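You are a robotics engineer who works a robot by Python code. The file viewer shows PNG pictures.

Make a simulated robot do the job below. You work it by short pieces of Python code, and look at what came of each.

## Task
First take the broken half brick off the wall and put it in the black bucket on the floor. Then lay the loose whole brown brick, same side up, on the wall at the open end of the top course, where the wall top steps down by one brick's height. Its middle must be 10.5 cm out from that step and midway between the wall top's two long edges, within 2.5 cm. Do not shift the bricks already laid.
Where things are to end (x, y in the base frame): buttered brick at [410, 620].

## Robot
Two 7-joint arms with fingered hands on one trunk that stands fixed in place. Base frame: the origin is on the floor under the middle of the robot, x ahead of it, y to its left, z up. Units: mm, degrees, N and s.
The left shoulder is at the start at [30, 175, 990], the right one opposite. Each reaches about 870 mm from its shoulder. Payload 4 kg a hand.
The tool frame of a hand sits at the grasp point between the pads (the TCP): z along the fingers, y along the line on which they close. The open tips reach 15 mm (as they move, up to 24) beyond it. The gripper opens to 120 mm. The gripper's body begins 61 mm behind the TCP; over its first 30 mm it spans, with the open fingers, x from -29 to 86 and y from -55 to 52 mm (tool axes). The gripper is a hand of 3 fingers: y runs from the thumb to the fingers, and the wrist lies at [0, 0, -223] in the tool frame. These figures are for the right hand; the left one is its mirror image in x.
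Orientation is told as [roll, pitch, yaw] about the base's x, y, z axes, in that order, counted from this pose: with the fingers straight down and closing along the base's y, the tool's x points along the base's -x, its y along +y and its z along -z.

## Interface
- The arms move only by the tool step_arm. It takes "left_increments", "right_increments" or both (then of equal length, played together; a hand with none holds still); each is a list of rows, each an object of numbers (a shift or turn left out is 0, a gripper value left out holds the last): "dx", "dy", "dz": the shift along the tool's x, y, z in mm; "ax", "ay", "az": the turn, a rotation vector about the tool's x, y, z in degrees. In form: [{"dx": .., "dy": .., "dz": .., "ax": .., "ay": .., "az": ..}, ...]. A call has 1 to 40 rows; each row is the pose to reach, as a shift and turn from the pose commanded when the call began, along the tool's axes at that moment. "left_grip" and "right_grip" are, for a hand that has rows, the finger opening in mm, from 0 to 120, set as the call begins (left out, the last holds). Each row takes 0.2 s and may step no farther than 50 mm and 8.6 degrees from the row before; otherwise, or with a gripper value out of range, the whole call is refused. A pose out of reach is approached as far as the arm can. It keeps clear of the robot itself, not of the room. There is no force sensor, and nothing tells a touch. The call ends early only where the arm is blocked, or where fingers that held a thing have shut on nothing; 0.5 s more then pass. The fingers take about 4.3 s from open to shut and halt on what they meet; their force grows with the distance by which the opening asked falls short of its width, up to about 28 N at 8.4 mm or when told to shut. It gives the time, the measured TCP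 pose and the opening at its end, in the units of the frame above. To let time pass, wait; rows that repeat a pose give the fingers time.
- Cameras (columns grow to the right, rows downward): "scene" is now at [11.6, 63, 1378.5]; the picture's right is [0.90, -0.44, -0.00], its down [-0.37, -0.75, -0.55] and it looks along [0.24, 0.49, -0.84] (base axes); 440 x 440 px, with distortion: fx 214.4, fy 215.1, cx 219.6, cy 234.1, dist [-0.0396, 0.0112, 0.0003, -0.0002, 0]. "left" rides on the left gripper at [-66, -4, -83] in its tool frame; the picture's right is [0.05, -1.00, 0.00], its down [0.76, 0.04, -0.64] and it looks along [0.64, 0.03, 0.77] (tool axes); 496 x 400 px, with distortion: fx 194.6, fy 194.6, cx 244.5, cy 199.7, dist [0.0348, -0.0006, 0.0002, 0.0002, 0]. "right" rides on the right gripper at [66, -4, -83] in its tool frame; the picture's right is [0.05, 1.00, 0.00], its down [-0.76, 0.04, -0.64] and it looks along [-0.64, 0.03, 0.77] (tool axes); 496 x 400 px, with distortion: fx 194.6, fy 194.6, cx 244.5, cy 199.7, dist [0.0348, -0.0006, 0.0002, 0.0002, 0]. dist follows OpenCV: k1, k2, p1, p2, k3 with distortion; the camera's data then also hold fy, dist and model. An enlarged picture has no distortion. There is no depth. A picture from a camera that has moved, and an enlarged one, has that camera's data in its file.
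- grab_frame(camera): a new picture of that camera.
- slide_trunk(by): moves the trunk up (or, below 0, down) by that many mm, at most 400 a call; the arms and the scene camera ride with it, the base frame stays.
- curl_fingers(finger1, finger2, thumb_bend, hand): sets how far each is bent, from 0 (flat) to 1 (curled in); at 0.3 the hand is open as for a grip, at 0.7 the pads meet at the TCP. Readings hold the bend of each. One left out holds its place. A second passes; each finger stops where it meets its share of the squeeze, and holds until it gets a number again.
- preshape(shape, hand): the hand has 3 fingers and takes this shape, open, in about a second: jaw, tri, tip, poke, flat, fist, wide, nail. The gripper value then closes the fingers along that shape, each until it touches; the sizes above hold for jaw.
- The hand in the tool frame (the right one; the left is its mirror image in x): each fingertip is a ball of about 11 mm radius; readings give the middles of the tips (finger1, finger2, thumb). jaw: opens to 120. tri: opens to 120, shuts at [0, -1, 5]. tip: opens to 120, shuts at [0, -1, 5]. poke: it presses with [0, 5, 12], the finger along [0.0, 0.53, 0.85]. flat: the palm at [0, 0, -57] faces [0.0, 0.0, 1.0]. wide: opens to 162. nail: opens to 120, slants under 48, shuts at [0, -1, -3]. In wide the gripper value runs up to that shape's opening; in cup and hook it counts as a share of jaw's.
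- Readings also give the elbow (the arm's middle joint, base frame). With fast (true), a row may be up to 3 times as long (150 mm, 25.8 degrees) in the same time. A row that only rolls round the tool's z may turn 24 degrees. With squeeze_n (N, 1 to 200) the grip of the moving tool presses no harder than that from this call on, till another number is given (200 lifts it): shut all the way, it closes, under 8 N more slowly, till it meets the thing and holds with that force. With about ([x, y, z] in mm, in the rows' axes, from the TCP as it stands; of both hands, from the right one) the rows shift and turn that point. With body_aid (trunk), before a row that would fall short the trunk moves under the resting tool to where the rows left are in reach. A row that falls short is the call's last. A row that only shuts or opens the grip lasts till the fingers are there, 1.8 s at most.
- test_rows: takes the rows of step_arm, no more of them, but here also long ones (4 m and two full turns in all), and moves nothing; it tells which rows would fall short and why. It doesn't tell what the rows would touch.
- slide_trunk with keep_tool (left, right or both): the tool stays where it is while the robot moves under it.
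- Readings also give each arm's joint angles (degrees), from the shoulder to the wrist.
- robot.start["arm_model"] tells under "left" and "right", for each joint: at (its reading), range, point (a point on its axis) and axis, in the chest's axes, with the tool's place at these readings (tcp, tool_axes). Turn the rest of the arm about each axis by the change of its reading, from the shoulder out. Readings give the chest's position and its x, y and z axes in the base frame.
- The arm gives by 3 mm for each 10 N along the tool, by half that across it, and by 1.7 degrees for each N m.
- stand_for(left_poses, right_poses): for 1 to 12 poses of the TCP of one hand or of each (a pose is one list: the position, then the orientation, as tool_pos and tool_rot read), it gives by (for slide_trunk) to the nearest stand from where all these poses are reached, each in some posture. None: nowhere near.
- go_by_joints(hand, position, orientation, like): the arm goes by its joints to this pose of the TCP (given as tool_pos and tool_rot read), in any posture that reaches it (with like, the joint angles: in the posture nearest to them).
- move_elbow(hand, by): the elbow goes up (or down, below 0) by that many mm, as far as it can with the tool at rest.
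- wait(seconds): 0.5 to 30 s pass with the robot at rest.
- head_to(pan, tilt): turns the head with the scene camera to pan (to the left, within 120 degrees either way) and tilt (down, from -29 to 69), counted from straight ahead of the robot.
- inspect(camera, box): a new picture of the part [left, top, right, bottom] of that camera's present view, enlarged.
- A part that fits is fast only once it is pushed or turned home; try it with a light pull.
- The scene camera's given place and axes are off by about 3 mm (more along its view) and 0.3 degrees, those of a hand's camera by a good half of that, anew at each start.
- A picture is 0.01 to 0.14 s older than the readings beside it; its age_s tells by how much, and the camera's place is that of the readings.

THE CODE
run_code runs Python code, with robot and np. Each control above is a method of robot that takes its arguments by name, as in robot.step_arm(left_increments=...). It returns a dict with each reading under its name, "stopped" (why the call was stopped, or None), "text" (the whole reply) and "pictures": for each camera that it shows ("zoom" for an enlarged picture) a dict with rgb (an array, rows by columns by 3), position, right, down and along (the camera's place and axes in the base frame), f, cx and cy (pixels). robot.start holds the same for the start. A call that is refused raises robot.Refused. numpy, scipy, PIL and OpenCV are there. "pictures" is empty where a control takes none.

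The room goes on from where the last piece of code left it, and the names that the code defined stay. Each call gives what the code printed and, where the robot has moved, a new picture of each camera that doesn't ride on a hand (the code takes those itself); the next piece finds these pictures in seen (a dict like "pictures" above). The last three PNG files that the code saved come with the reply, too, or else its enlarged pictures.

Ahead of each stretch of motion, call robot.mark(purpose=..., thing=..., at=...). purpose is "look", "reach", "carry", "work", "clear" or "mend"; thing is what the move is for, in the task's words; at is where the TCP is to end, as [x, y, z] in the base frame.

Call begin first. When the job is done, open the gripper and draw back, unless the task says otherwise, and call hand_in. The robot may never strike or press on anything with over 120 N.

Request:
begin()

```text
The code runs in /workdir/runs/start0.
time: 0.0
left_tool_pos: [378.5, 411.3, 711.0]
left_tool_rot: [0.0, 0.1, 0.0]
left_grip_width: 119.9
left_shape: jaw
left_bend: [0.3, 0.3, 0.3]
left_fingertips: [[-15.3, 71.2, 4.9], [15.0, 71.0, 5.0], [-0.1, -72.4, 3.3]]
left_joint angles: [15.9, 36.1, -24.1, 110.4, -6.1, 24.5, 61.0]
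left_elbow: [238.5, 330.0, 1201.4]
right_tool_pos: [445.9, 44.9, 748.0]
right_tool_rot: [0.0, 0.0, -0.1]
right_grip_width: 120.1
right_shape: jaw
right_bend: [0.3, 0.3, 0.3]
right_fingertips: [[14.7, 70.3, 5.1], [-14.9, 70.9, 4.9], [-0.5, -72.5, 2.9]]
right_joint angles: [-28.7, 54.3, -4.1, 99.2, -24.2, 38.1, -43.3]
right_elbow: [285.5, -102.9, 1192.1]
trunk travel left (down, up): [-52.0, 488.0]
chest position: [-0.7, 0.4, 989.8]
chest axes: [[1.0, 0.0, -0.0004], [0.0, 1.0, -0.0001], [0.0004, 0.0001, 1.0]]
head pan, tilt: [63.7, 56.8]
at 0 s; pictures: scene
```

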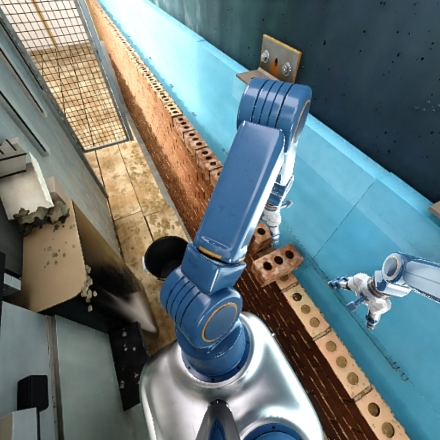

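```python
from PIL import Image
import json
print({k:v for k,v in robot.start.items() if k not in('pictures','text')})
def save(p,name,s=2):
    im=Image.fromarray(np.asarray(p['rgb']).astype('uint8'))
    im=im.resize((im.width*s,im.height*s),Image.LANCZOS); im.save(name)
def meta(p): return {k:v for k,v in p.items() if k!='rgb'}
P0={}
for c in ['scene','left','right']:
    r=robot.grab_frame(camera=c); P0[c]=r['pictures'][c]; save(P0[c],c+'0.png'); print(meta(P0[c]))
```

```text
{'stopped': None, 'time': 0.0, 'left_tool_pos': [378.5, 411.3, 711.0], 'left_tool_rot': [0.0, 0.1, 0.0], 'left_grip_width': 119.9, 'left_shape': 'jaw', 'left_bend': [0.3, 0.3, 0.3], 'left_fingertips': [[-15.3, 71.2, 4.9], [15.0, 71.0, 5.0], [-0.1, -72.4, 3.3]], 'left_joint angles': [15.9, 36.1, -24.1, 110.4, -6.1, 24.5, 61.0], 'left_elbow': [238.5, 330.0, 1201.4], 'right_tool_pos': [445.9, 44.9, 748.0], 'right_tool_rot': [0.0, 0.0, -0.1], 'right_grip_width': 120.1, 'right_shape': 'jaw', 'right_bend': [0.3, 0.3, 0.3], 'right_fingertips': [[14.7, 70.3, 5.1], [-14.9, 70.9, 4.9], [-0.5, -72.5, 2.9]], 'right_joint angles': [-28.7, 54.3, -4.1, 99.2, -24.2, 38.1, -43.3], 'right_elbow': [285.5, -102.9, 1192.1], 'trunk travel left (down, up)': [-52.0, 488.0], 'chest position': [-0.7, 0.4, 989.8], 'chest axes': [[1.0, 0.0, -0.0004], [0.0, 1.0, -0.0001], [0.0004, 0.0001, 1.0]], 'head pan, tilt': [63.7, 56.8], 'arm_model': {'left': {'at': [15.88, 36.13, -24.09, 110.36, -6.09, 24.52, 60.97], 'range': [[-129.0, 129.0], [-84.0, 118.0], [-147.0, 147.0], [2.0, 147.0], [-164.0, 164.0], [-115.0, 115.0], [-172.0, 172.0]], 'point': [[29.7, 120.1, -150.1], [29.6, 174.9, 0.2], [86.2, 217.7, 70.5], [239.8, 331.0, 208.8], [302.1, 369.9, 134.3], [378.0, 412.0, -55.8], [378.0, 412.0, -125.8]], 'axis': [[-0.0004, 0.3428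, 0.9394], [-0.2735, 0.9035, -0.3299], [-0.5669, -0.4285, -0.7036], [-0.5669, 0.8226, -0.0442], [-0.3632, -0.2014, 0.9097], [-0.4852, 0.8744, -0.0001], [-0.0004, -0.0001, 1.0]], 'slides': [False, False, False, False, False, False, False], 'tcp': [378.1, 412.0, -278.3], 'tool_axes': [[-1.0, 0.0, -0.0004], [0.0, 1.0, 0.0001], [0.0004, 0.0001, -1.0]]}, 'right': {'at': [-28.75, 54.33, -4.07, 99.24, -24.17, 38.07, -43.26], 'range': [[-129.0, 129.0], [-84.0, 118.0], [-147.0, 147.0], [2.0, 147.0], [-164.0, 164.0], [-115.0, 115.0], [-172.0, 172.0]], 'point': [[29.7, -120.2, -150.1], [29.6, -175.1, 0.2], [100.7, -158.4, 68.3], [286.2, -102.1, 202.5], [356.2, -49.2, 145.4], [444.5, 44.6, -19.0], [444.6, 44.6, -89.1]], 'axis': [[0.0004, 0.343, -0.9394], [-0.4811, 0.8236, 0.3005], [0.712, 0.1671, 0.682], [-0.4436, 0.86, 0.2524], [0.4229, 0.4491, -0.787], [-0.7282, 0.6853, -0.0002], [0.0004, 0.0001, -1.0]], 'slides': [False, False, False, False, False, False, False], 'tcp': [444.6, 44.6, -241.6], 'tool_axes': [[-1.0, 0.0, -0.0004], [0.0, 1.0, 0.0001], [0.0004, 0.0001, -1.0]]}}}
{'position': array([  11.6,   63. , 1378.5]), 'right': array([ 8.968e-01, -4.425e-01, -3.000e-04]), 'down': array([-0.3703, -0.7502, -0.5478]), 'along': array([ 0.2421,  0.4914, -0.8366]), 'f': 214.4, 'cx': 219.6, 'cy': 234.1, 'fy': 215.1, 'dist': array([-0.0396,  0.0112,  0.0003, -0.0002,  0.    ]), 'model': 'radial', 'age_s': 0.027}
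{'position': array([444. , 409.2, 793.3]), 'right': array([-5.450e-02, -9.985e-01,  8.000e-04]), 'down': array([-0.764 ,  0.0422,  0.6438]), 'along': array([-0.6429,  0.0345, -0.7652]), 'f': 194.6, 'cx': 244.5, 'cy': 199.7, 'fy': 194.6, 'dist': array([ 0.0348, -0.0006,  0.0002,  0.0002,  0.    ]), 'model': 'radial', 'age_s': 0.028}
{'position': array([378.9,  41.3, 830.7]), 'right': array([-5.400e-02,  9.985e-01,  2.000e-04]), 'down': array([0.7649, 0.0412, 0.6429]), 'along': array([ 0.6418,  0.0349, -0.766 ]), 'f': 194.6, 'cx': 244.5, 'cy': 199.7, 'fy': 194.6, 'dist': array([ 0.0348, -0.0006,  0.0002,  0.0002,  0.    ]), 'model': 'radial', 'age_s': 0.032}
at 0 s; pictures: scene0.png, left0.png, right0.png
```

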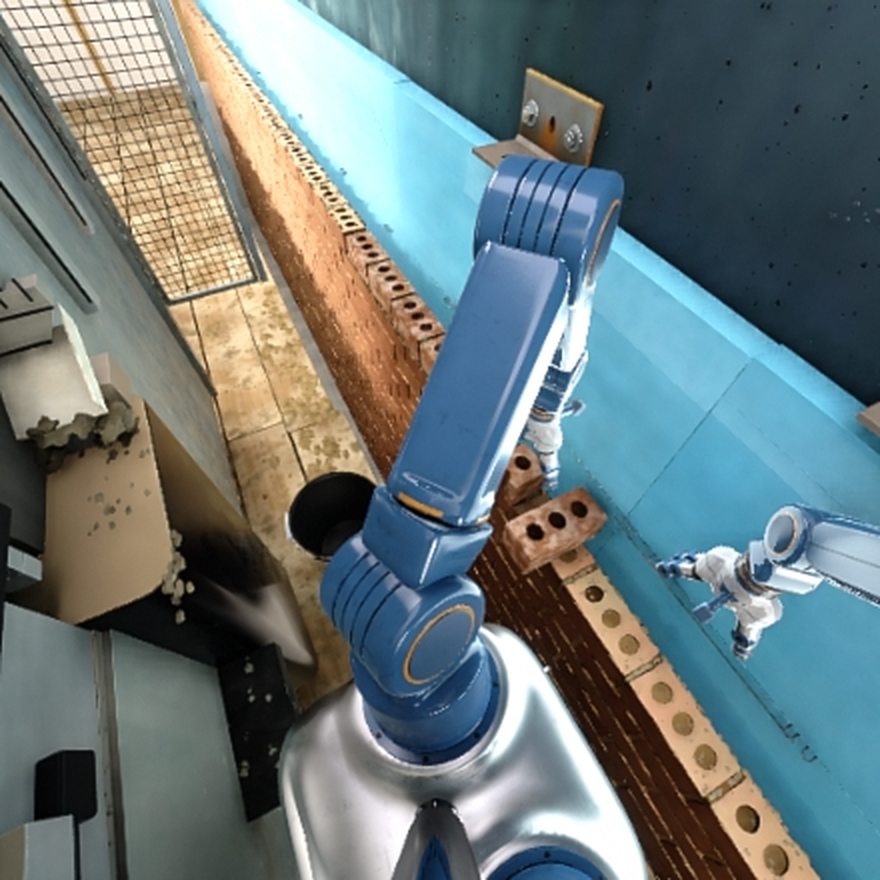

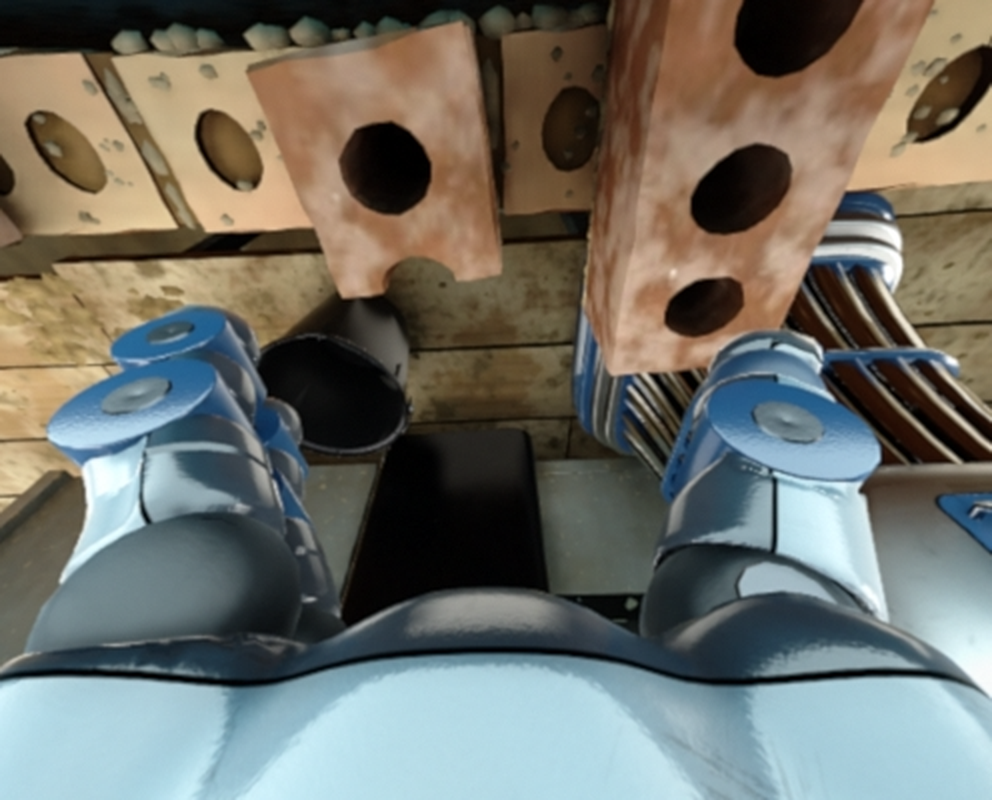

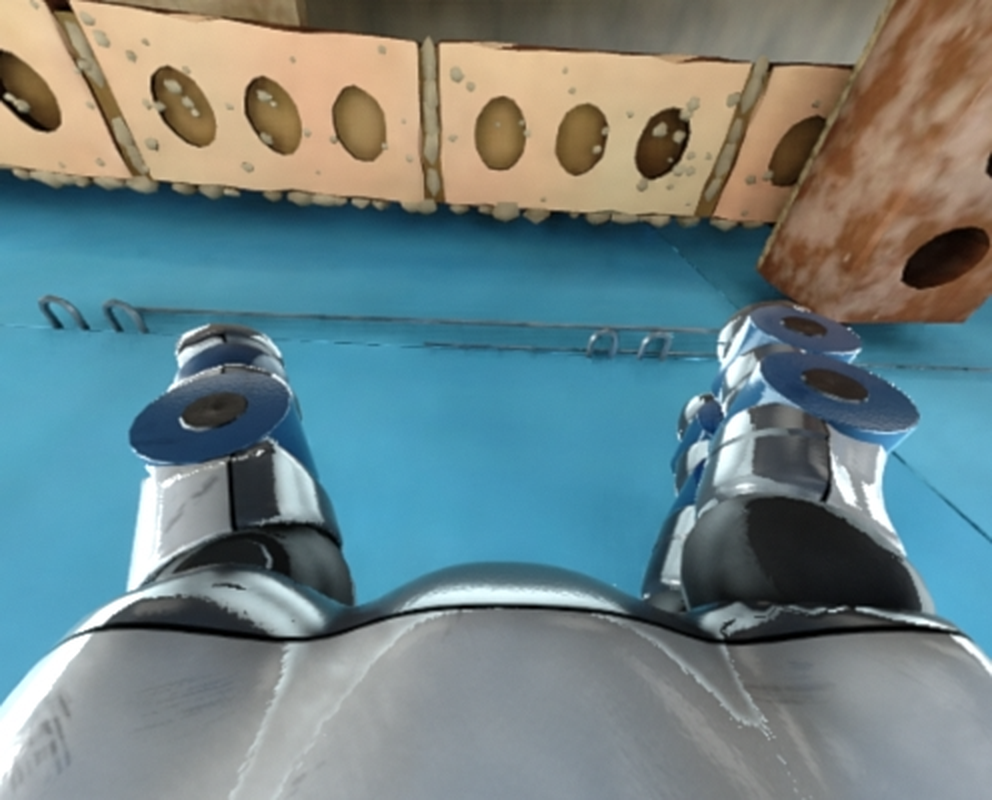

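```python
import cv2
from scipy.spatial.transform import Rotation as Rot
def zoom(cam,box,name=None):
    r=robot.inspect(camera=cam,box=box); p=r['pictures']['zoom']
    if name: save(p,name,1 if p['rgb'].shape[0]>600 else 2)
    return p
Z1=zoom('scene',[230,200,320,290],'z1.png'); print(meta(Z1),Z1['rgb'].shape)
Z2=zoom('scene',[150,90,250,190],'z2.png'); print(meta(Z2))
Z3=zoom('scene',[125,210,215,300],'z3.png'); print(meta(Z3))
```

```text
{'position': array([  11.6,   63. , 1378.5]), 'right': array([ 8.968e-01, -4.425e-01, -3.000e-04]), 'down': array([-0.3703, -0.7502, -0.5478]), 'along': array([ 0.2421,  0.4914, -0.8366]), 'f': 1035.6, 'cx': -50.4, 'cy': 166.9, 'age_s': 0.027} (440, 440, 3)
{'position': array([  11.6,   63. , 1378.5]), 'right': array([ 8.968e-01, -4.425e-01, -3.000e-04]), 'down': array([-0.3703, -0.7502, -0.5478]), 'along': array([ 0.2421,  0.4914, -0.8366]), 'f': 920.7, 'cx': 305.7, 'cy': 628.8, 'age_s': 0.027}
{'position': array([  11.6,   63. , 1378.5]), 'right': array([ 8.968e-01, -4.425e-01, -3.000e-04]), 'down': array([-0.3703, -0.7502, -0.5478]), 'along': array([ 0.2421,  0.4914, -0.8366]), 'f': 1036.6, 'cx': 462.1, 'cy': 118.2, 'age_s': 0.027}
at 0 s; pictures: z1.png, z2.png, z3.png
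```

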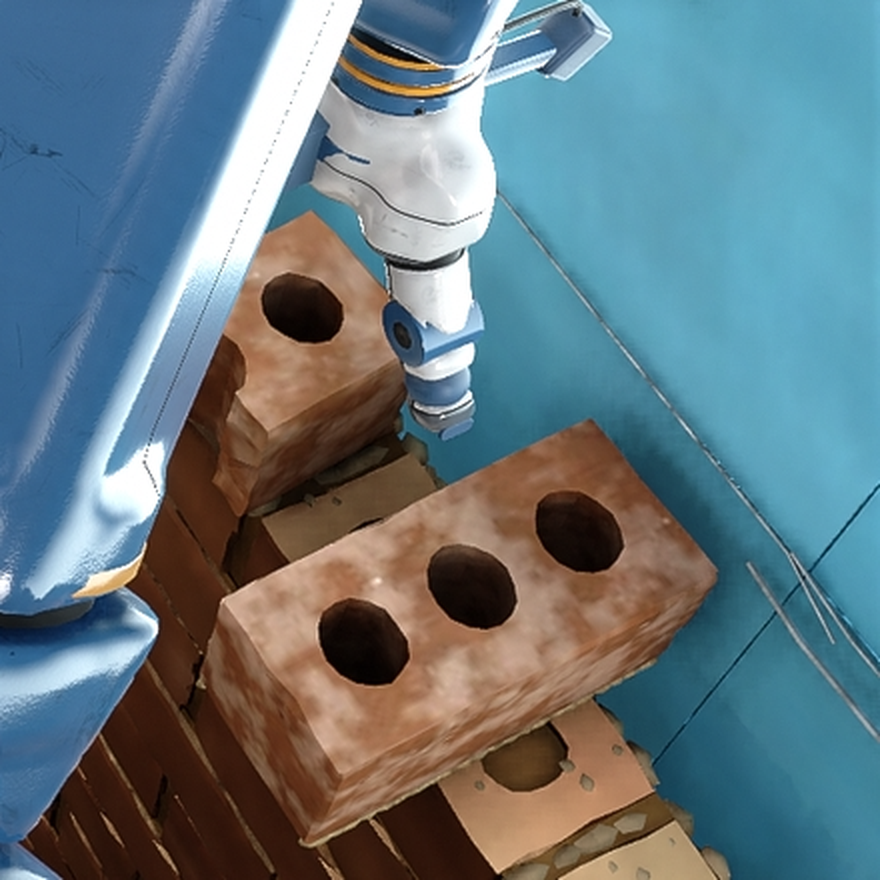

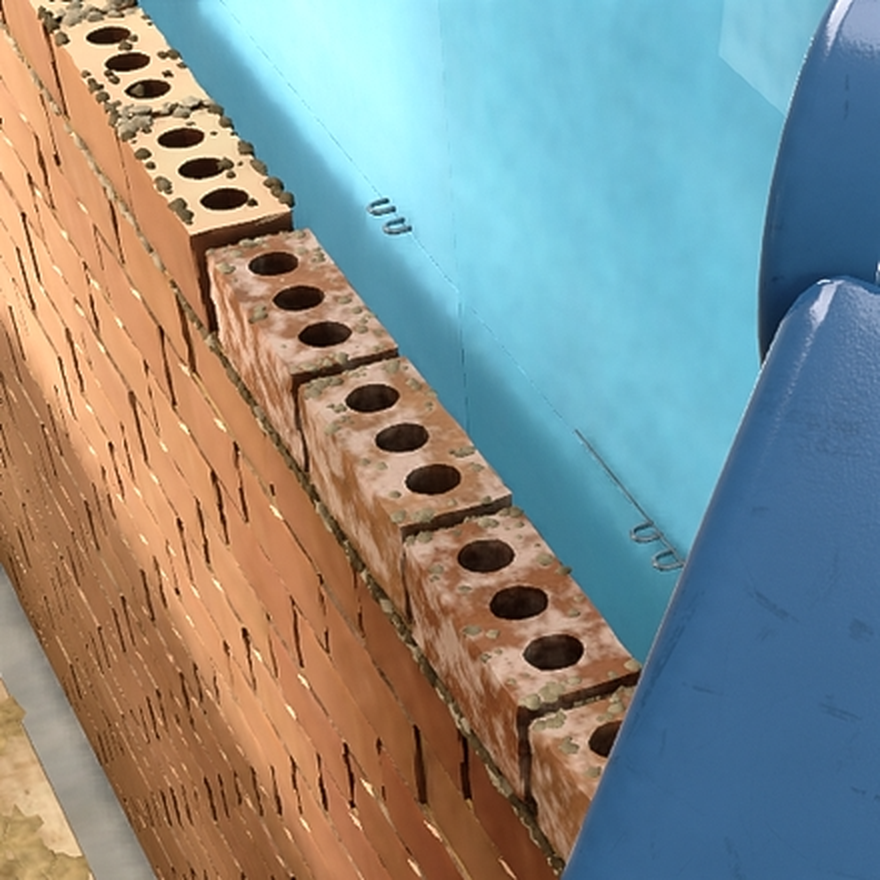

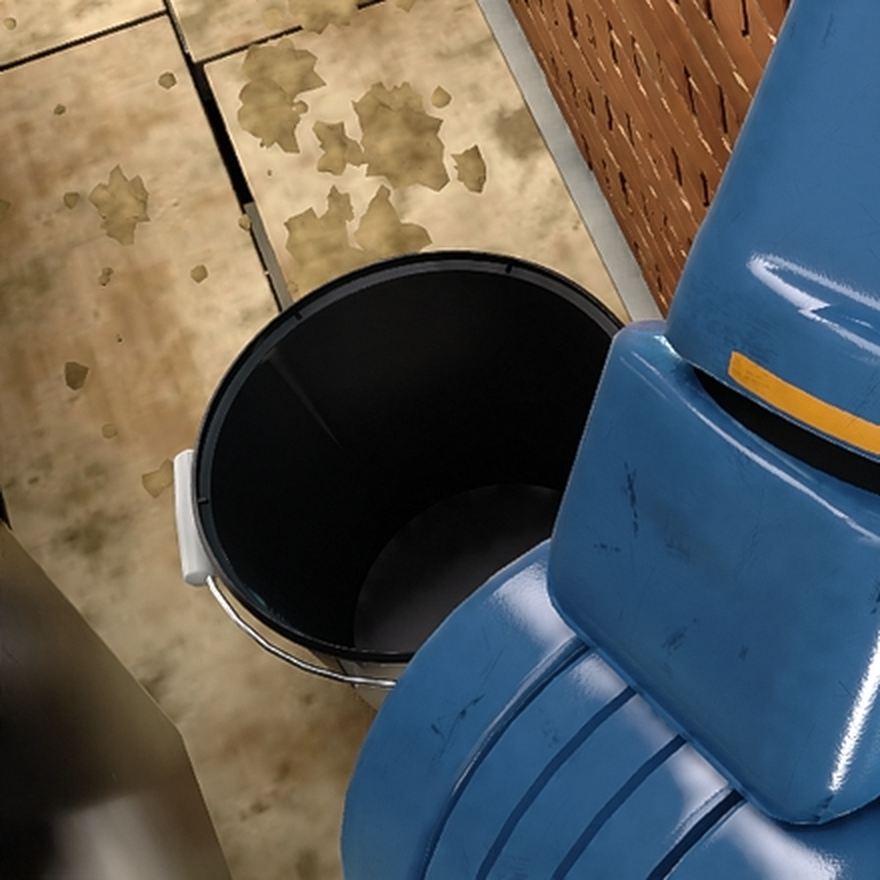

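```python
L1=zoom('left',[110,0,300,160],'l1.png'); print(meta(L1),L1['rgb'].shape)
L2=zoom('left',[250,0,496,200],'l2.png'); print(meta(L2),L2['rgb'].shape)
L3=zoom('left',[110,130,240,240],'l3.png'); print(meta(L3),L3['rgb'].shape)
def ray(p,u,v,s=1):
    # u,v in a picture upscaled by s
    u=(u+0.5)/s-0.5; v=(v+0.5)/s-0.5
    if 'dist' in p:
        K=np.array([[p['f'],0,p['cx']],[0,p.get('fy',p['f']),p['cy']],[0,0,1]])
        x,y=cv2.undistortPoints(np.array([[[u,v]]],float),K,np.array(p['dist'],float))[0,0]
    else:
        x=(u-p['cx'])/p['f']; y=(v-p['cy'])/p['f']
    d=np.array(p['along'])+x*np.array(p['right'])+y*np.array(p['down'])
    return np.array(p['position'],float),d/np.linalg.norm(d)
def onz(p,u,v,z,s=2):
    o,d=ray(p,u,v,s); return o+d*(z-o[2])/d[2]
def tri(*rays):
    A=np.zeros((3,3));b=np.zeros(3)
    for o,d in rays:
        M=np.eye(3)-np.outer(d,d);A+=M;b+=M@o
    x=np.linalg.solve(A,b)
    return x.round(1),[round(float(np.linalg.norm(np.cross(x-o,d))),1) for o,d in rays]
def proj(p,X,s=1):
    X=np.atleast_2d(X)-np.array(p['position'])
    c=np.stack([X@np.array(p['right']),X@np.array(p['down']),X@np.array(p['along'])],1)
    K=np.array([[p['f'],0,p['cx']],[0,p.get('fy',p['f']),p['cy']],[0,0,1]])
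    uv=cv2.projectPoints(c,np.zeros(3),np.zeros(3),K,np.array(p.get('dist',np.zeros(5)),float))[0][:,0]
    return (uv+0.5)*s-0.5
```

```text
{'position': array([444. , 409.2, 793.3]), 'right': array([-5.450e-02, -9.985e-01,  8.000e-04]), 'down': array([-0.764 ,  0.0422,  0.6438]), 'along': array([-0.6429,  0.0345, -0.7652]), 'f': 498.2, 'cx': 346.5, 'cy': 494.2, 'age_s': 0.028} (394, 496, 3)
{'position': array([444. , 409.2, 793.3]), 'right': array([-5.450e-02, -9.985e-01,  8.000e-04]), 'down': array([-0.764 ,  0.0422,  0.6438]), 'along': array([-0.6429,  0.0345, -0.7652]), 'f': 396.4, 'cx': -0.9, 'cy': 393.5, 'age_s': 0.028} (394, 496, 3)
{'position': array([444. , 409.2, 793.3]), 'right': array([-5.450e-02, -9.985e-01,  8.000e-04]), 'down': array([-0.764 ,  0.0422,  0.6438]), 'along': array([-0.6429,  0.0345, -0.7652]), 'f': 699.9, 'cx': 494.1, 'cy': 249.6, 'age_s': 0.028} (394, 496, 3)
at 0 s; pictures: l1.png, l2.png, l3.png
```

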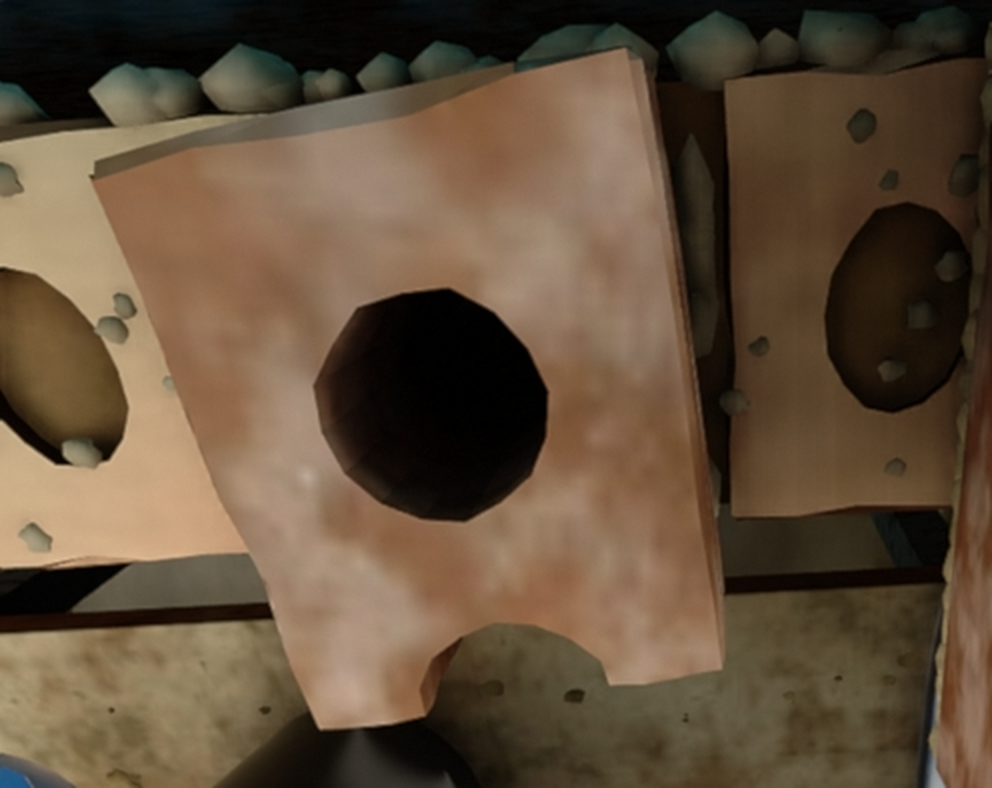

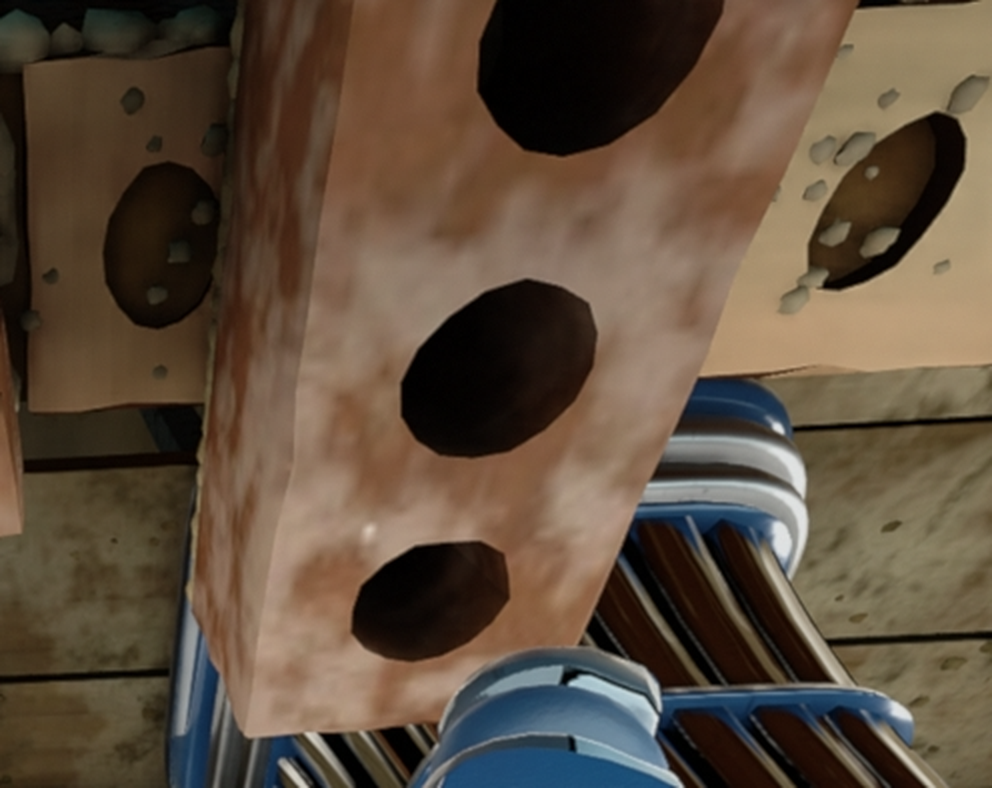

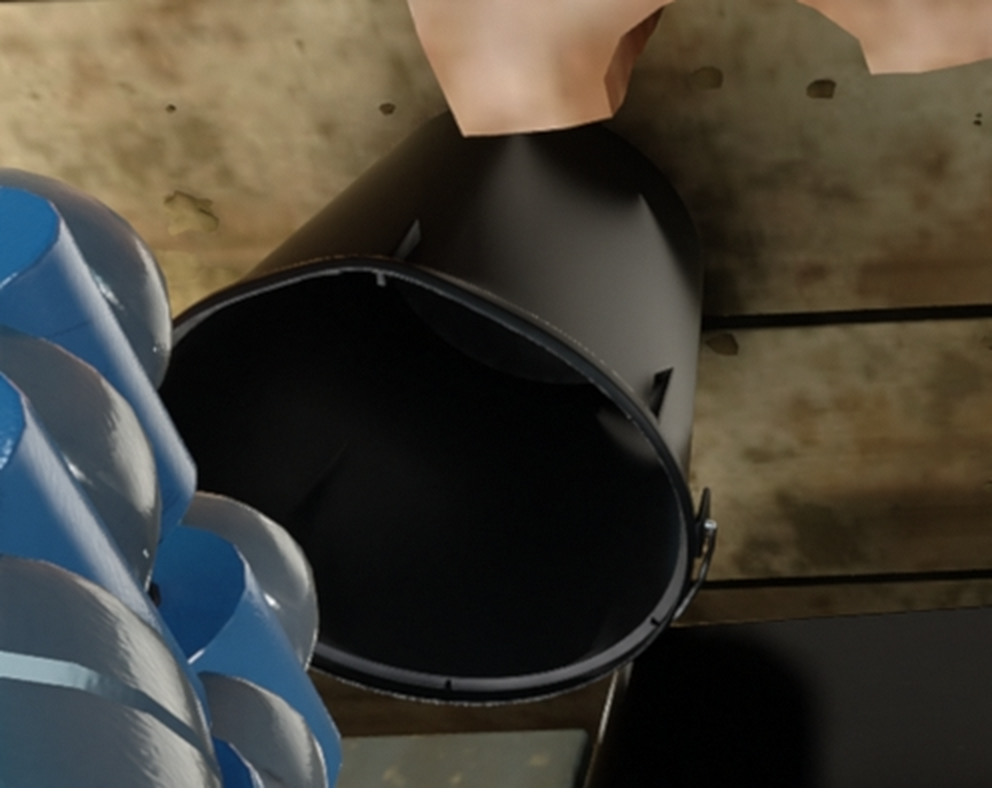

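```python
np.set_printoptions(suppress=True,precision=1)
print('half hole',tri(ray(Z1,302,307,2),ray(L1,432,404,2)))
print('half corner +x+y',tri(ray(Z1,311,211,2),ray(L1,94,178,2)))
print('half corner -x-y',tri(ray(Z1,268,432,2),ray(L1,720,668,2)))
print('whole hole mid',tri(ray(Z1,472,586,2),ray(L2,499,368,2)))
print('whole hole near',tri(ray(Z1,364,641,2),ray(L2,431,600,2)))
print('whole corner -x+y',tri(ray(Z1,222,600,2),ray(L2,247,737,2)))
print('whole corner -x+y bottom',tri(ray(Z1,201,680,2),ray(L2,190,600,2)))
print('whole far hole',tri(ray(Z1,579,531,2),ray(P0['right'],946,258,2)))
for z in (635,640,645,650):
    print(z,[onz(Z1,u,v,z) for u,v in [(222,600),(590,419),(717,572),(340,776)]])
    print(z,[onz(L1,u,v,z) for u,v in [(94,178),(630,50),(720,668),(318,729)]])
```

```text
half hole (array([411.9, 457.6, 590.1]), [0.1, 0.1])
half corner +x+y (array([445.9, 503.8, 588.9]), [0.6, 0.6])
half corner -x-y (array([361.7, 407.6, 591.8]), [0.5, 0.5])
whole hole mid (array([395.7, 302. , 600.3]), [0.9, 0.9])
whole hole near (array([340.7, 300.7, 601.3]), [0.5, 0.5])
whole corner -x+y (array([298.1, 342.4, 601.2]), [0.3, 0.3])
whole corner -x+y bottom (array([300.3, 343.6, 515.9]), [0.1, 0.1])
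whole far hole (array([450.7, 303.8, 601.8]), [1.0, 1.0])
635 [array([285.5, 330.5, 635. ]), array([466.7, 334.1, 635. ]), array([469. , 253.7, 635. ]), array([287.5, 248.1, 635. ])]
635 [array([445.4, 483. , 635. ]), array([453.3, 415.9, 635. ]), array([379.2, 408.3, 635. ]), array([372.2, 477. , 635. ])]
640 [array([283.7, 328.7, 640. ]), array([463.6, 332.3, 640. ]), array([466. , 252.4, 640. ]), array([285.6, 246.8, 640. ])]
640 [array([445.4, 480.6, 640. ]), array([453. , 415.7, 640. ]), array([381.2, 408.3, 640. ]), array([374.5, 474.9, 640. ])]
645 [array([281.9, 326.9, 645. ]), array([460.6, 330.4, 645. ]), array([462.9, 251.1, 645. ]), array([283.8, 245.6, 645. ])]
645 [array([445.3, 478.3, 645. ]), array([452.7, 415.5, 645. ]), array([383.3, 408.3, 645. ]), array([376.8, 472.7, 645. ])]
650 [array([280. , 325.1, 650. ]), array([457.5, 328.6, 650. ]), array([459.8, 249.8, 650. ]), array([281.9, 244.3, 650. ])]
650 [array([445.3, 476. , 650. ]), array([452.4, 415.3, 650. ]), array([385.3, 408.4, 650. ]), array([379. , 470.6, 650. ])]
at 0 s; pictures: none, as the robot has not moved
```

```python
z=601
W=np.array([onz(Z1,u,v,z) for u,v in [(222,600),(590,419),(717,572),(340,776)]]);print(W,W.mean(0))
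H=np.array([onz(L1,u,v,590) for u,v in [(94,178),(630,50),(720,668),(318,729)]]);print(H,H.mean(0))
# wall top height
print('wall pts',tri(ray(Z1,502,876,2),ray(P0['right'],771,65,2)), tri(ray(Z1,655,791,2),ray(P0['right'],714,219,2)))
print(tri(ray(Z1,410,456,2),ray(L1,725,81,2)),tri(ray(Z1,262,519,2),ray(L1,733,516,2)))
for z in (513,):
    print('wall edges L',[onz(P0['left'],u,v,z) for u,v in [(0,55),(85,53),(115,57),(250,52),(503,33),(605,25),(20,236),(180,231),(310,228),(504,213),(850,190),(990,180)]])
    print('wall edges R',[onz(P0['right'],u,v,z) for u,v in [(80,2),(420,42),(750,62),(150,178),(422,200),(695,215)]])
print('step', onz(P0['left'],22,238,513),onz(P0['left'],22,238,523))
for z in (590,600):
    print('top course',z,[onz(Z2,u,v,z) for u,v in [(206,250),(308,229),(293,376),(398,349),(402,528),(511,494),(520,710),(642,668),(530,720)]])
from scipy.optimize import least_squares
rimZ=[(196,470),(205,415),(240,350),(300,298),(380,262),(460,251),(540,266),(600,302),(200,530),(230,590),(290,637),(350,658),(400,662)]
rimL=[(180,318),(250,280),(350,256),(450,279),(550,328),(640,400),(690,500),(693,570),(660,640),(590,685),(490,704),(400,697),(320,672)]
def res(q):
    return [np.hypot(*(onz(p,u,v,q[2])[:2]-q[:2]))-q[3] for p,pts in((Z3,rimZ),(L3,rimL)) for u,v in pts]
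s=least_squares(res,[100,550,280,140]);print(s.x,np.array(s.fun))
print('bottom',[onz(Z3,u,v,8) for u,v in [(355,630),(375,560),(430,505),(500,485),(555,490)]])
print('wall foot',[onz(Z3,u,v,0) for u,v in [(480,0),(630,320),(505,0),(665,315)]])
```

```text
[[298.1 342.7 601. ]
 [487.5 346.5 601. ]
 [490.  262.4 601. ]
 [300.1 256.5 601. ]] [393.9 302.  601. ]
[[445.8 503.9 590. ]
 [455.9 417.8 590. ]
 [360.7 408.  590. ]
 [351.9 496.3 590. ]] [403.6 456.5 590. ]
wall pts (array([371.2, 210.9, 512.3]), [1.0, 1.0]) (array([455. , 213.5, 513. ]), [2.9, 2.9])
(array([454.6, 402. , 506.9]), [0.5, 0.5]) (array([369.7, 402.6, 511.9]), [0.0, 0.0])
wall edges L [array([455.9, 662.5, 513. ]), array([455.9, 619.4, 513. ]), array([454.2, 605.3, 513. ]), array([454.2, 534.6, 513. ]), array([455.5, 401.4, 513. ]), array([455.2, 349.3, 513. ]), array([369.2, 728. , 513. ]), array([369.1, 622.6, 513. ]), array([367.6, 535.3, 513. ]), array([370.6, 403.3, 513. ]), array([369.1, 185. , 513. ]), array([367.7, 105.7, 513. ])]
wall edges R [array([ 369.6, -186.6,  513. ]), array([371.1,  -0.3, 513. ]), array([370.9, 198.2, 513. ]), array([ 454.2, -194.1,  513. ]), array([455. ,  -4.5, 513. ]), array([455.3, 200.4, 513. ])]
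step [367.9 727.8 513. ] [370.6 716.4 523. ]
top course 590 [array([ 374.7, 1531.8,  590. ]), array([ 459.1, 1525.4,  590. ]), array([ 374.4, 1336.7,  590. ]), array([ 458.3, 1334.9,  590. ]), array([ 376.6, 1131.5,  590. ]), array([ 460.2, 1133.2,  590. ]), array([371.7, 925.6, 590. ]), array([459.4, 927.3, 590. ]), array([373.4, 914.2, 590. ])]
top course 600 [array([ 370.1, 1513.2,  600. ]), array([ 453.5, 1506.8,  600. ]), array([ 369.8, 1320.5,  600. ]), array([ 452.7, 1318.8,  600. ]), array([ 372. , 1117.9,  600. ]), array([ 454.5, 1119.6,  600. ]), array([367.1, 914.6, 600. ]), array([453.7, 916.3, 600. ]), array([368.8, 903.4, 600. ])]
[  0.3 720.7 257.2 141.2] [-1.9 -0.1  1.3 -0.6 -2.1 -2.5 -2.9 -3.1 -0.6 -0.1 -0.9 -0.8 -1.  -1.4
  0.4  7.2  4.   0.6  0.4 -3.1 -2.8 -0.1  0.7  2.   3.8  3.5]
bottom [array([-97. , 749.1,   8. ]), array([-67.8, 794.1,   8. ]), array([-18.3, 818.2,   8. ]), array([ 33. , 810.9,   8. ]), array([ 67.7, 789.2,   8. ])]
wall foot [array([ 175.6, 1260. ,    0. ]), array([171.8, 904.7,   0. ]), array([ 194.8, 1250.5,    0. ]), array([197.8, 896.9,   0. ])]
at 0 s; pictures: none, as the robot has not moved
```

```python
Z4=zoom('scene',[290,230,440,400],'z4.png'); print(meta(Z4),Z4['rgb'].shape)
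R1=zoom('right',[0,90,400,230],'r1.png'); print(meta(R1),R1['rgb'].shape)
Z5=zoom('scene',[0,130,220,380],'z5.png'); print(meta(Z5),Z5['rgb'].shape)
```

```text
{'position': array([  11.6,   63. , 1378.5]), 'right': array([ 0.9, -0.4, -0. ]), 'down': array([-0.4, -0.8, -0.5]), 'along': array([ 0.2,  0.5, -0.8]), 'f': 537.3, 'cx': -154.9, 'cy': 10.7, 'age_s': 0.027} (440, 440, 3)
{'position': array([378.9,  41.3, 830.7]), 'right': array([-0.1,  1. ,  0. ]), 'down': array([0.8, 0. , 0.6]), 'along': array([ 0.6,  0. , -0.8]), 'f': 250.5, 'cx': 300.0, 'cy': 247.3, 'age_s': 0.032} (394, 496, 3)
{'position': array([  11.6,   63. , 1378.5]), 'right': array([ 0.9, -0.4, -0. ]), 'down': array([-0.4, -0.8, -0.5]), 'along': array([ 0.2,  0.5, -0.8]), 'f': 365.9, 'cx': 413.4, 'cy': 183.2, 'age_s': 0.027} (440, 440, 3)
at 0 s; pictures: z4.png, r1.png, z5.png
```

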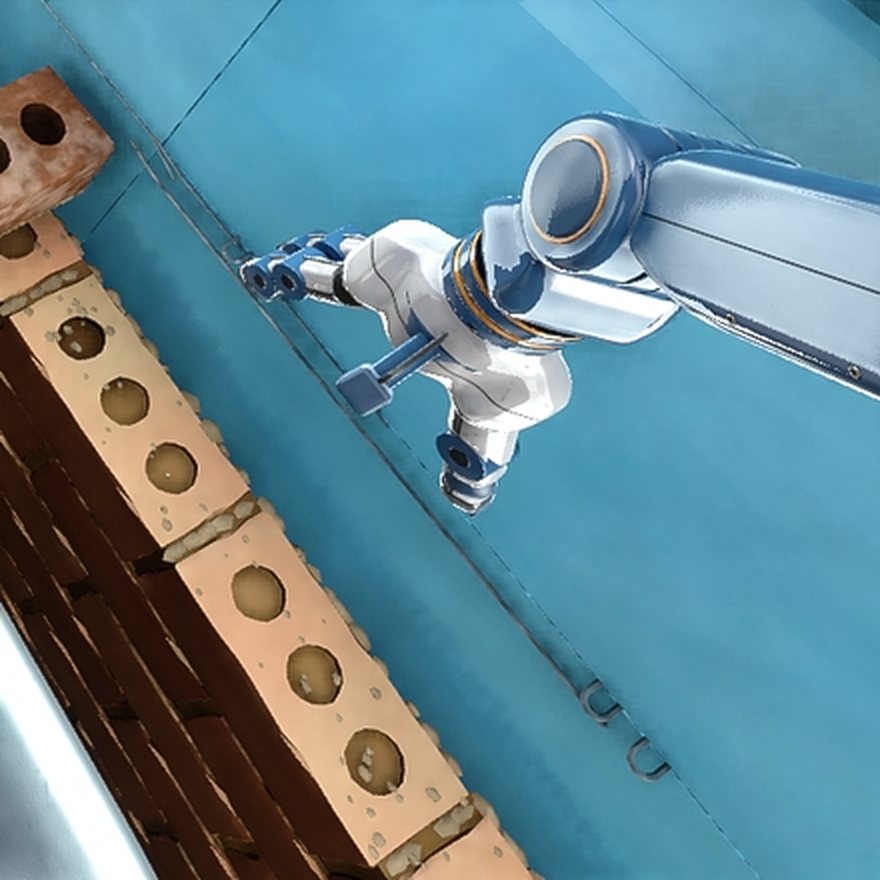

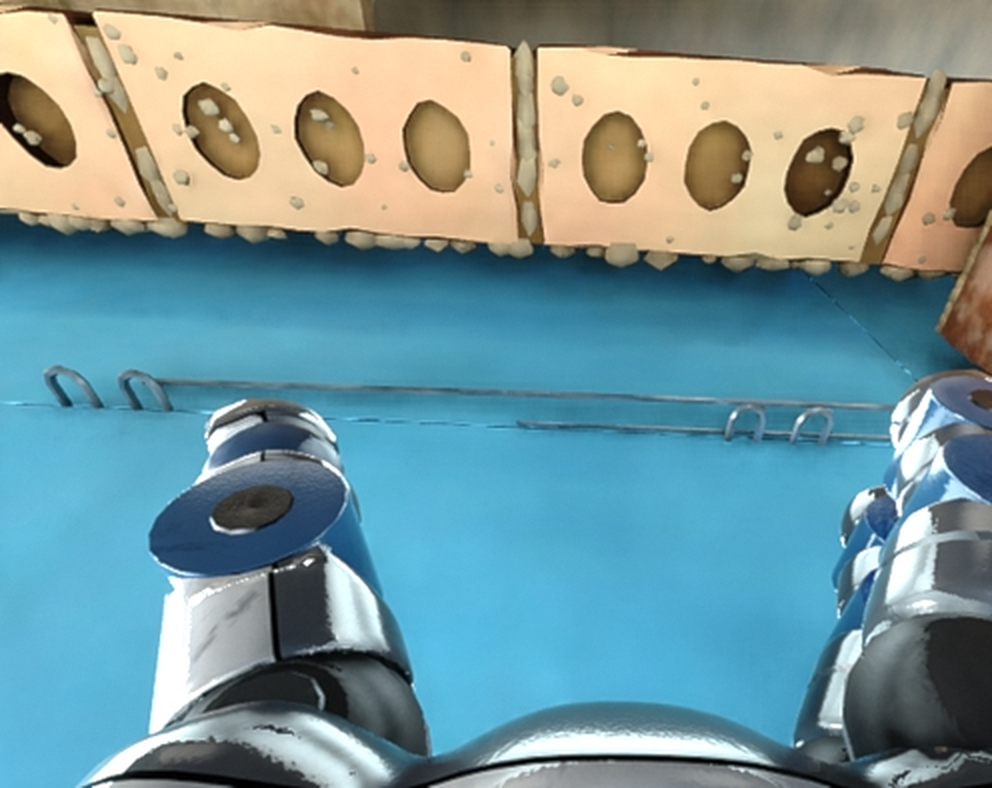

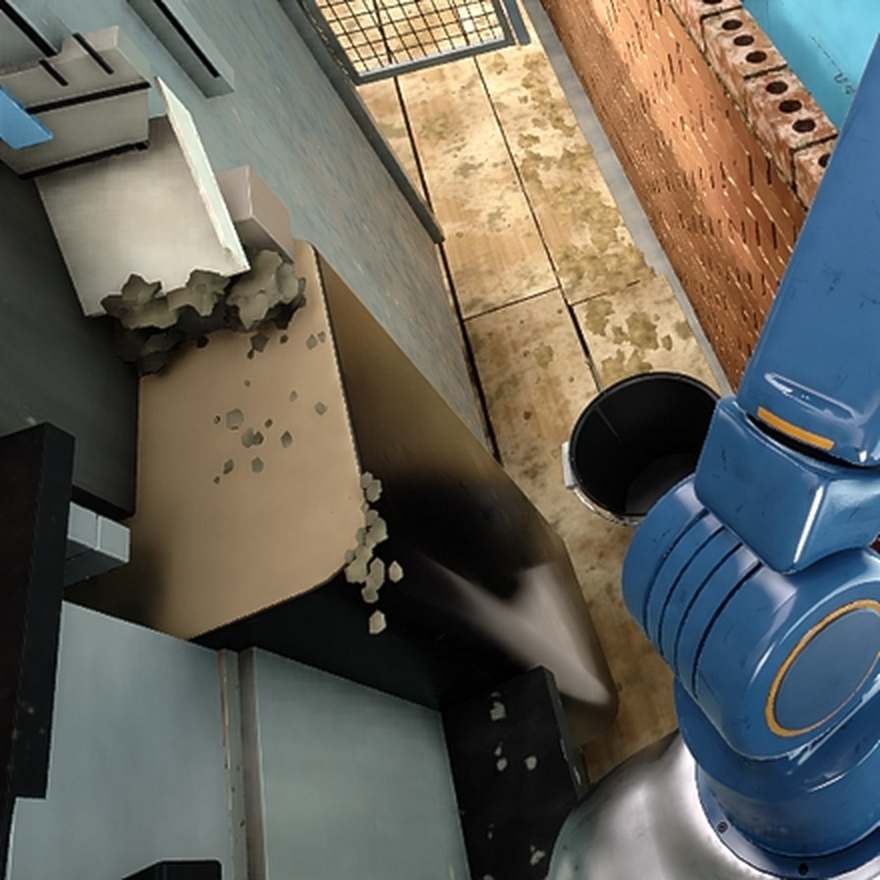

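```python
print('tie base',tri(ray(Z4,669,767,2),ray(R1,68,406,2)),'tie tip',tri(ray(Z4,632,768,2),ray(R1,58,368,2)))
def onx(p,u,v,x,s=2):
    o,d=ray(p,u,v,s); return o+d*(x-o[0])/d[0]
print('ties far',[onx(Z2,u,v,545) for u,v in [(642,532),(668,560),(382,208)]])
S=P0['scene']
print('bracket',[onx(S,u,v,560) for u,v in [(527,68),(603,104),(590,165),(520,135)]], 'blue top',onx(S,780,345,560),onx(S,410,80,560))
print('box base L',[onz(P0['left'],u,v,0) for u,v in [(392,437),(440,431),(525,431),(535,461)]])
print('box base S',[onz(Z5,u,v,0) for u,v in [(565,545),(617,712),(590,742)]])
for x in(-270,-250): print('box top S',[onx(Z5,u,v,x) for u,v in [(315,247),(366,500),(345,570)]])

def Rbase(rpy):
    return Rot.from_euler('xyz',rpy,degrees=True)*Rot.from_matrix(np.diag([-1.,1,-1]))
def rpy_of(R): return (R*Rot.from_matrix(np.diag([-1.,1,-1])).inv()).as_euler('xyz',degrees=True)
for pose in [[404,456,557,0,0,5],[394,302,565,0,0,1],[412,620,565,0,0,90],[412,620,565,0,0,-90],[0,700,380,0,0,90],[0,700,320,0,-20,90],[0,690,270,0,-30,90],[0,690,250,0,-33,90]]:
    r=robot.stand_for(left_poses=[pose]); print(pose,Rbase(pose[3:]).as_matrix()[:,2],r['text'])
```

```text
tie base (array([ 513.2, -206.6,  619. ]), [0.9, 0.9]) tie tip (array([ 492.3, -196.9,  620.7]), [0.9, 0.9])
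ties far [array([ 545. , 1095.9,  556.6]), array([ 545. , 1055.2,  559.9]), array([ 545. , 1585.9,  559.3])]
bracket [array([ 560. ,  843.7, 1161.1]), array([ 560. ,  644.8, 1163.6]), array([ 560. ,  640.1, 1087.1]), array([ 560. ,  839.3, 1066.9])] blue top [ 560.   242.  1035.7] [ 560.  1343.4 1034. ]
box base L [array([-346.7,  733.7,   -0. ]), array([-330.5,  592.3,    0. ]), array([-343.9,  350.1,    0. ]), array([-474.5,  319.1,   -0. ])]
box base S [array([-229.3,  727.4,    0. ]), array([-227.9,  396.4,   -0. ]), array([-282.7,  371.9,    0. ])]
box top S [array([-270. ,  863.6,  731.6]), array([-270. ,  520. ,  703.6]), array([-270. ,  421.3,  762.3])]
box top S [array([-250. ,  806.7,  777.6]), array([-250. ,  487.6,  751.5]), array([-250. ,  395.9,  806.1])]
[404, 456, 557, 0, 0, 5] [ 0.  0. -1.] by: 0.0
[394, 302, 565, 0, 0, 1] [ 0.  0. -1.] by: 0.0
[412, 620, 565, 0, 0, 90] [ 0.  0. -1.] by: None
[412, 620, 565, 0, 0, -90] [ 0.  0. -1.] by: None
[0, 700, 380, 0, 0, 90] [ 0.  0. -1.] by: None
[0, 700, 320, 0, -20, 90] [ 0.   0.3 -0.9] by: None
[0, 690, 270, 0, -30, 90] [ 0.   0.5 -0.9] by: None
[0, 690, 250, 0, -33, 90] [ 0.   0.5 -0.8] by: None
at 0 s; pictures: scene
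```

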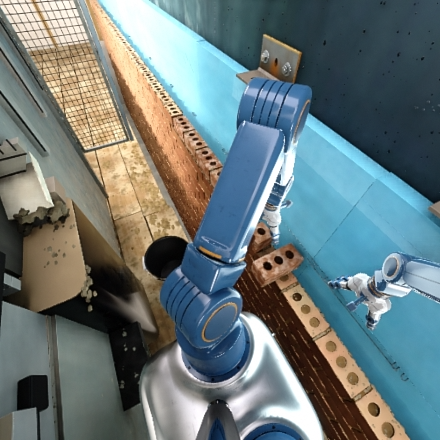

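```python
AM=robot.start['arm_model']['left']
q0=np.array(AM['at']);PT=np.array(AM['point']);AX=np.array(AM['axis']);AX/=np.linalg.norm(AX,axis=1)[:,None];RG=np.array(AM['range'])
def fk(q,chest=np.array([0,0,990.])):
    R=np.eye(3);t=np.zeros(3);pts=[]
    for i in range(7):
        pts.append(R@PT[i]+t)
        Ri=Rot.from_rotvec(AX[i]*np.radians(q[i]-q0[i])).as_matrix()
        t=t+R@(PT[i]-Ri@PT[i]);R=R@Ri
    return R@np.array(AM['tcp'])+t+chest,R@np.array(AM['tool_axes']).T,np.array(pts)+chest
for e in (2,10,15,20,25,30,40,50,60):
    q=q0.copy();q[3]=e;p,R,pts=fk(q);print(e,np.linalg.norm(pts[5]-pts[1]).round(1))
cur_p=np.array(robot.start['left_tool_pos']);cur_R=Rbase(robot.start['left_tool_rot'])
def rows_from(poses,p0,R0):
    out=[]
    for p,R in poses:
        d=R0.inv().apply(np.array(p,float)-p0);a=(R0.inv()*R).as_rotvec(degrees=True)
        out.append(dict(zip(['dx','dy','dz','ax','ay','az'],[float(round(v,3)) for v in [*d,*a]])))
    return out
for pose in [[412,620,565,0,0,90],[412,620,565,0,0,-90],[412,620,600,0,0,-90],[0,700,420,0,0,90],[0,700,320,0,-30,90]]:
    r=robot.test_rows(left_increments=rows_from([(pose[:3],Rbase(pose[3:]))],cur_p,cur_R));print(pose,r['text'])
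```

```text
2 641.2
10 643.9
15 644.0
20 642.8
25 640.5
30 636.9
40 626.1
50 610.6
60 590.4
[412, 620, 565, 0, 0, 90] every row is in reach
left fingertips at the last pose, as now bent (base frame): [[341.0, 636.0, 561.0], [341.0, 606.0, 561.0], [484.0, 621.0, 563.0]]
[412, 620, 565, 0, 0, -90] every row is in reach
left fingertips at the last pose, as now bent (base frame): [[483.0, 606.0, 561.0], [483.0, 636.0, 561.0], [340.0, 621.0, 563.0]]
[412, 620, 600, 0, 0, -90] every row is in reach
left fingertips at the last pose, as now bent (base frame): [[483.0, 606.0, 596.0], [483.0, 636.0, 596.0], [340.0, 621.0, 598.0]]
[0, 700, 420, 0, 0, 90] every row is in reach
left fingertips at the last pose, as now bent (base frame): [[-71.0, 716.0, 415.0], [-71.0, 686.0, 415.0], [72.0, 701.0, 417.0]]
[0, 700, 320, 0, -30, 90] every row is in reach
left fingertips at the last pose, as now bent (base frame): [[-70.0, 716.0, 323.0], [-70.0, 690.0, 308.0], [73.0, 702.0, 317.0]]
at 0 s; pictures: scene
```

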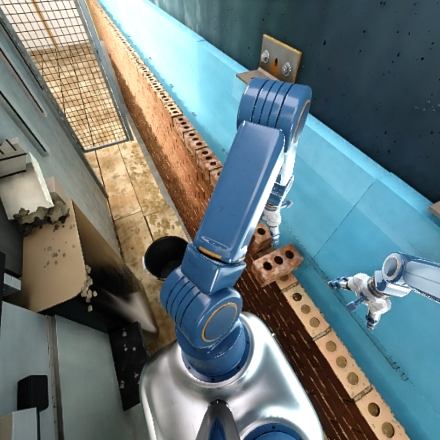

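```python
for pose in [[0,700,310,0,-35,90],[0,700,300,0,-35,90],[0,700,280,0,-35,90],[0,700,265,0,-35,90],[0,700,255,0,-36,90]]:
    r=robot.test_rows(left_increments=rows_from([([200,600,650],Rbase([0,-15,50])),([0,700,450],Rbase([0,-25,90])),(pose[:3],Rbase(pose[3:]))],cur_p,cur_R));print(pose,r['text'])
print('rod end',[onz(Z4,u,v,620) for u,v in [(132,141),(585,697),(45,0),(240,255)]],[onz(R1,u,v,620) for u,v in [(160,382),(890,407),(520,425),(745,407),(815,410),(760,440)]])
print([onz(Z2,u,v,620) for u,v in [(577,430),(642,540),(668,568),(682,566),(382,214),(398,232)]])
```

```text
[0, 700, 310, 0, -35, 90] every row is in reach
left fingertips at the last pose, as now bent (base frame): [[-70.0, 716.0, 314.0], [-70.0, 691.0, 297.0], [73.0, 703.0, 307.0]]
[0, 700, 300, 0, -35, 90] every row is in reach
left fingertips at the last pose, as now bent (base frame): [[-70.0, 716.0, 304.0], [-70.0, 691.0, 287.0], [73.0, 703.0, 297.0]]
[0, 700, 280, 0, -35, 90] left hand would fall short: row 3 (row 3: the arm is stretched; short by 23.0 mm and 1.0 degrees; the last pose is in reach with the trunk moved by -50.0 mm; with body_aid the robot looks for a place from which the rows are in reach)
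left fingertips at the last pose, as now bent (base frame): [[-70.0, 716.0, 284.0], [-70.0, 691.0, 267.0], [73.0, 703.0, 277.0]]
[0, 700, 265, 0, -35, 90] left hand would fall short: row 3 (row 3: the arm is stretched; short by 38.0 mm and 2.0 degrees; the last pose is in reach with the trunk moved by -50.0 mm; with body_aid the robot looks for a place from which the rows are in reach)
left fingertips at the last pose, as now bent (base frame): [[-70.0, 716.0, 269.0], [-70.0, 691.0, 252.0], [73.0, 703.0, 262.0]]
[0, 700, 255, 0, -36, 90] left hand would fall short: row 3 (row 3: joint 2 at its end (1 is at the shoulder); short by 48.0 mm and 3.0 degrees; the last pose is in reach with the trunk moved by -50.0 mm; with body_aid the robot looks for a place from which the rows are in reach)
left fingertips at the last pose, as now bent (base frame): [[-70.0, 716.0, 259.0], [-70.0, 692.0, 242.0], [73.0, 703.0, 253.0]]
rod end [array([492.8, 254.5, 620. ]), array([ 497. , -160.6,  620. ]), array([512.6, 394.5, 620. ]), array([503.9, 144.3, 620. ])] [array([ 498.3, -155.8,  620. ]), array([493. , 186.2, 620. ]), array([512.7,   9. , 620. ]), array([496.8, 117. , 620. ]), array([496.6, 150.9, 620. ]), array([515., 129., 620.])]
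[array([ 514.9, 1138.8,  620. ]), array([ 500. , 1008.7,  620. ]), array([502., 975., 620.]), array([511.2, 972.8, 620. ]), array([ 502.1, 1464.8,  620. ]), array([ 503.1, 1434.7,  620. ])]
at 0 s; pictures: scene
```

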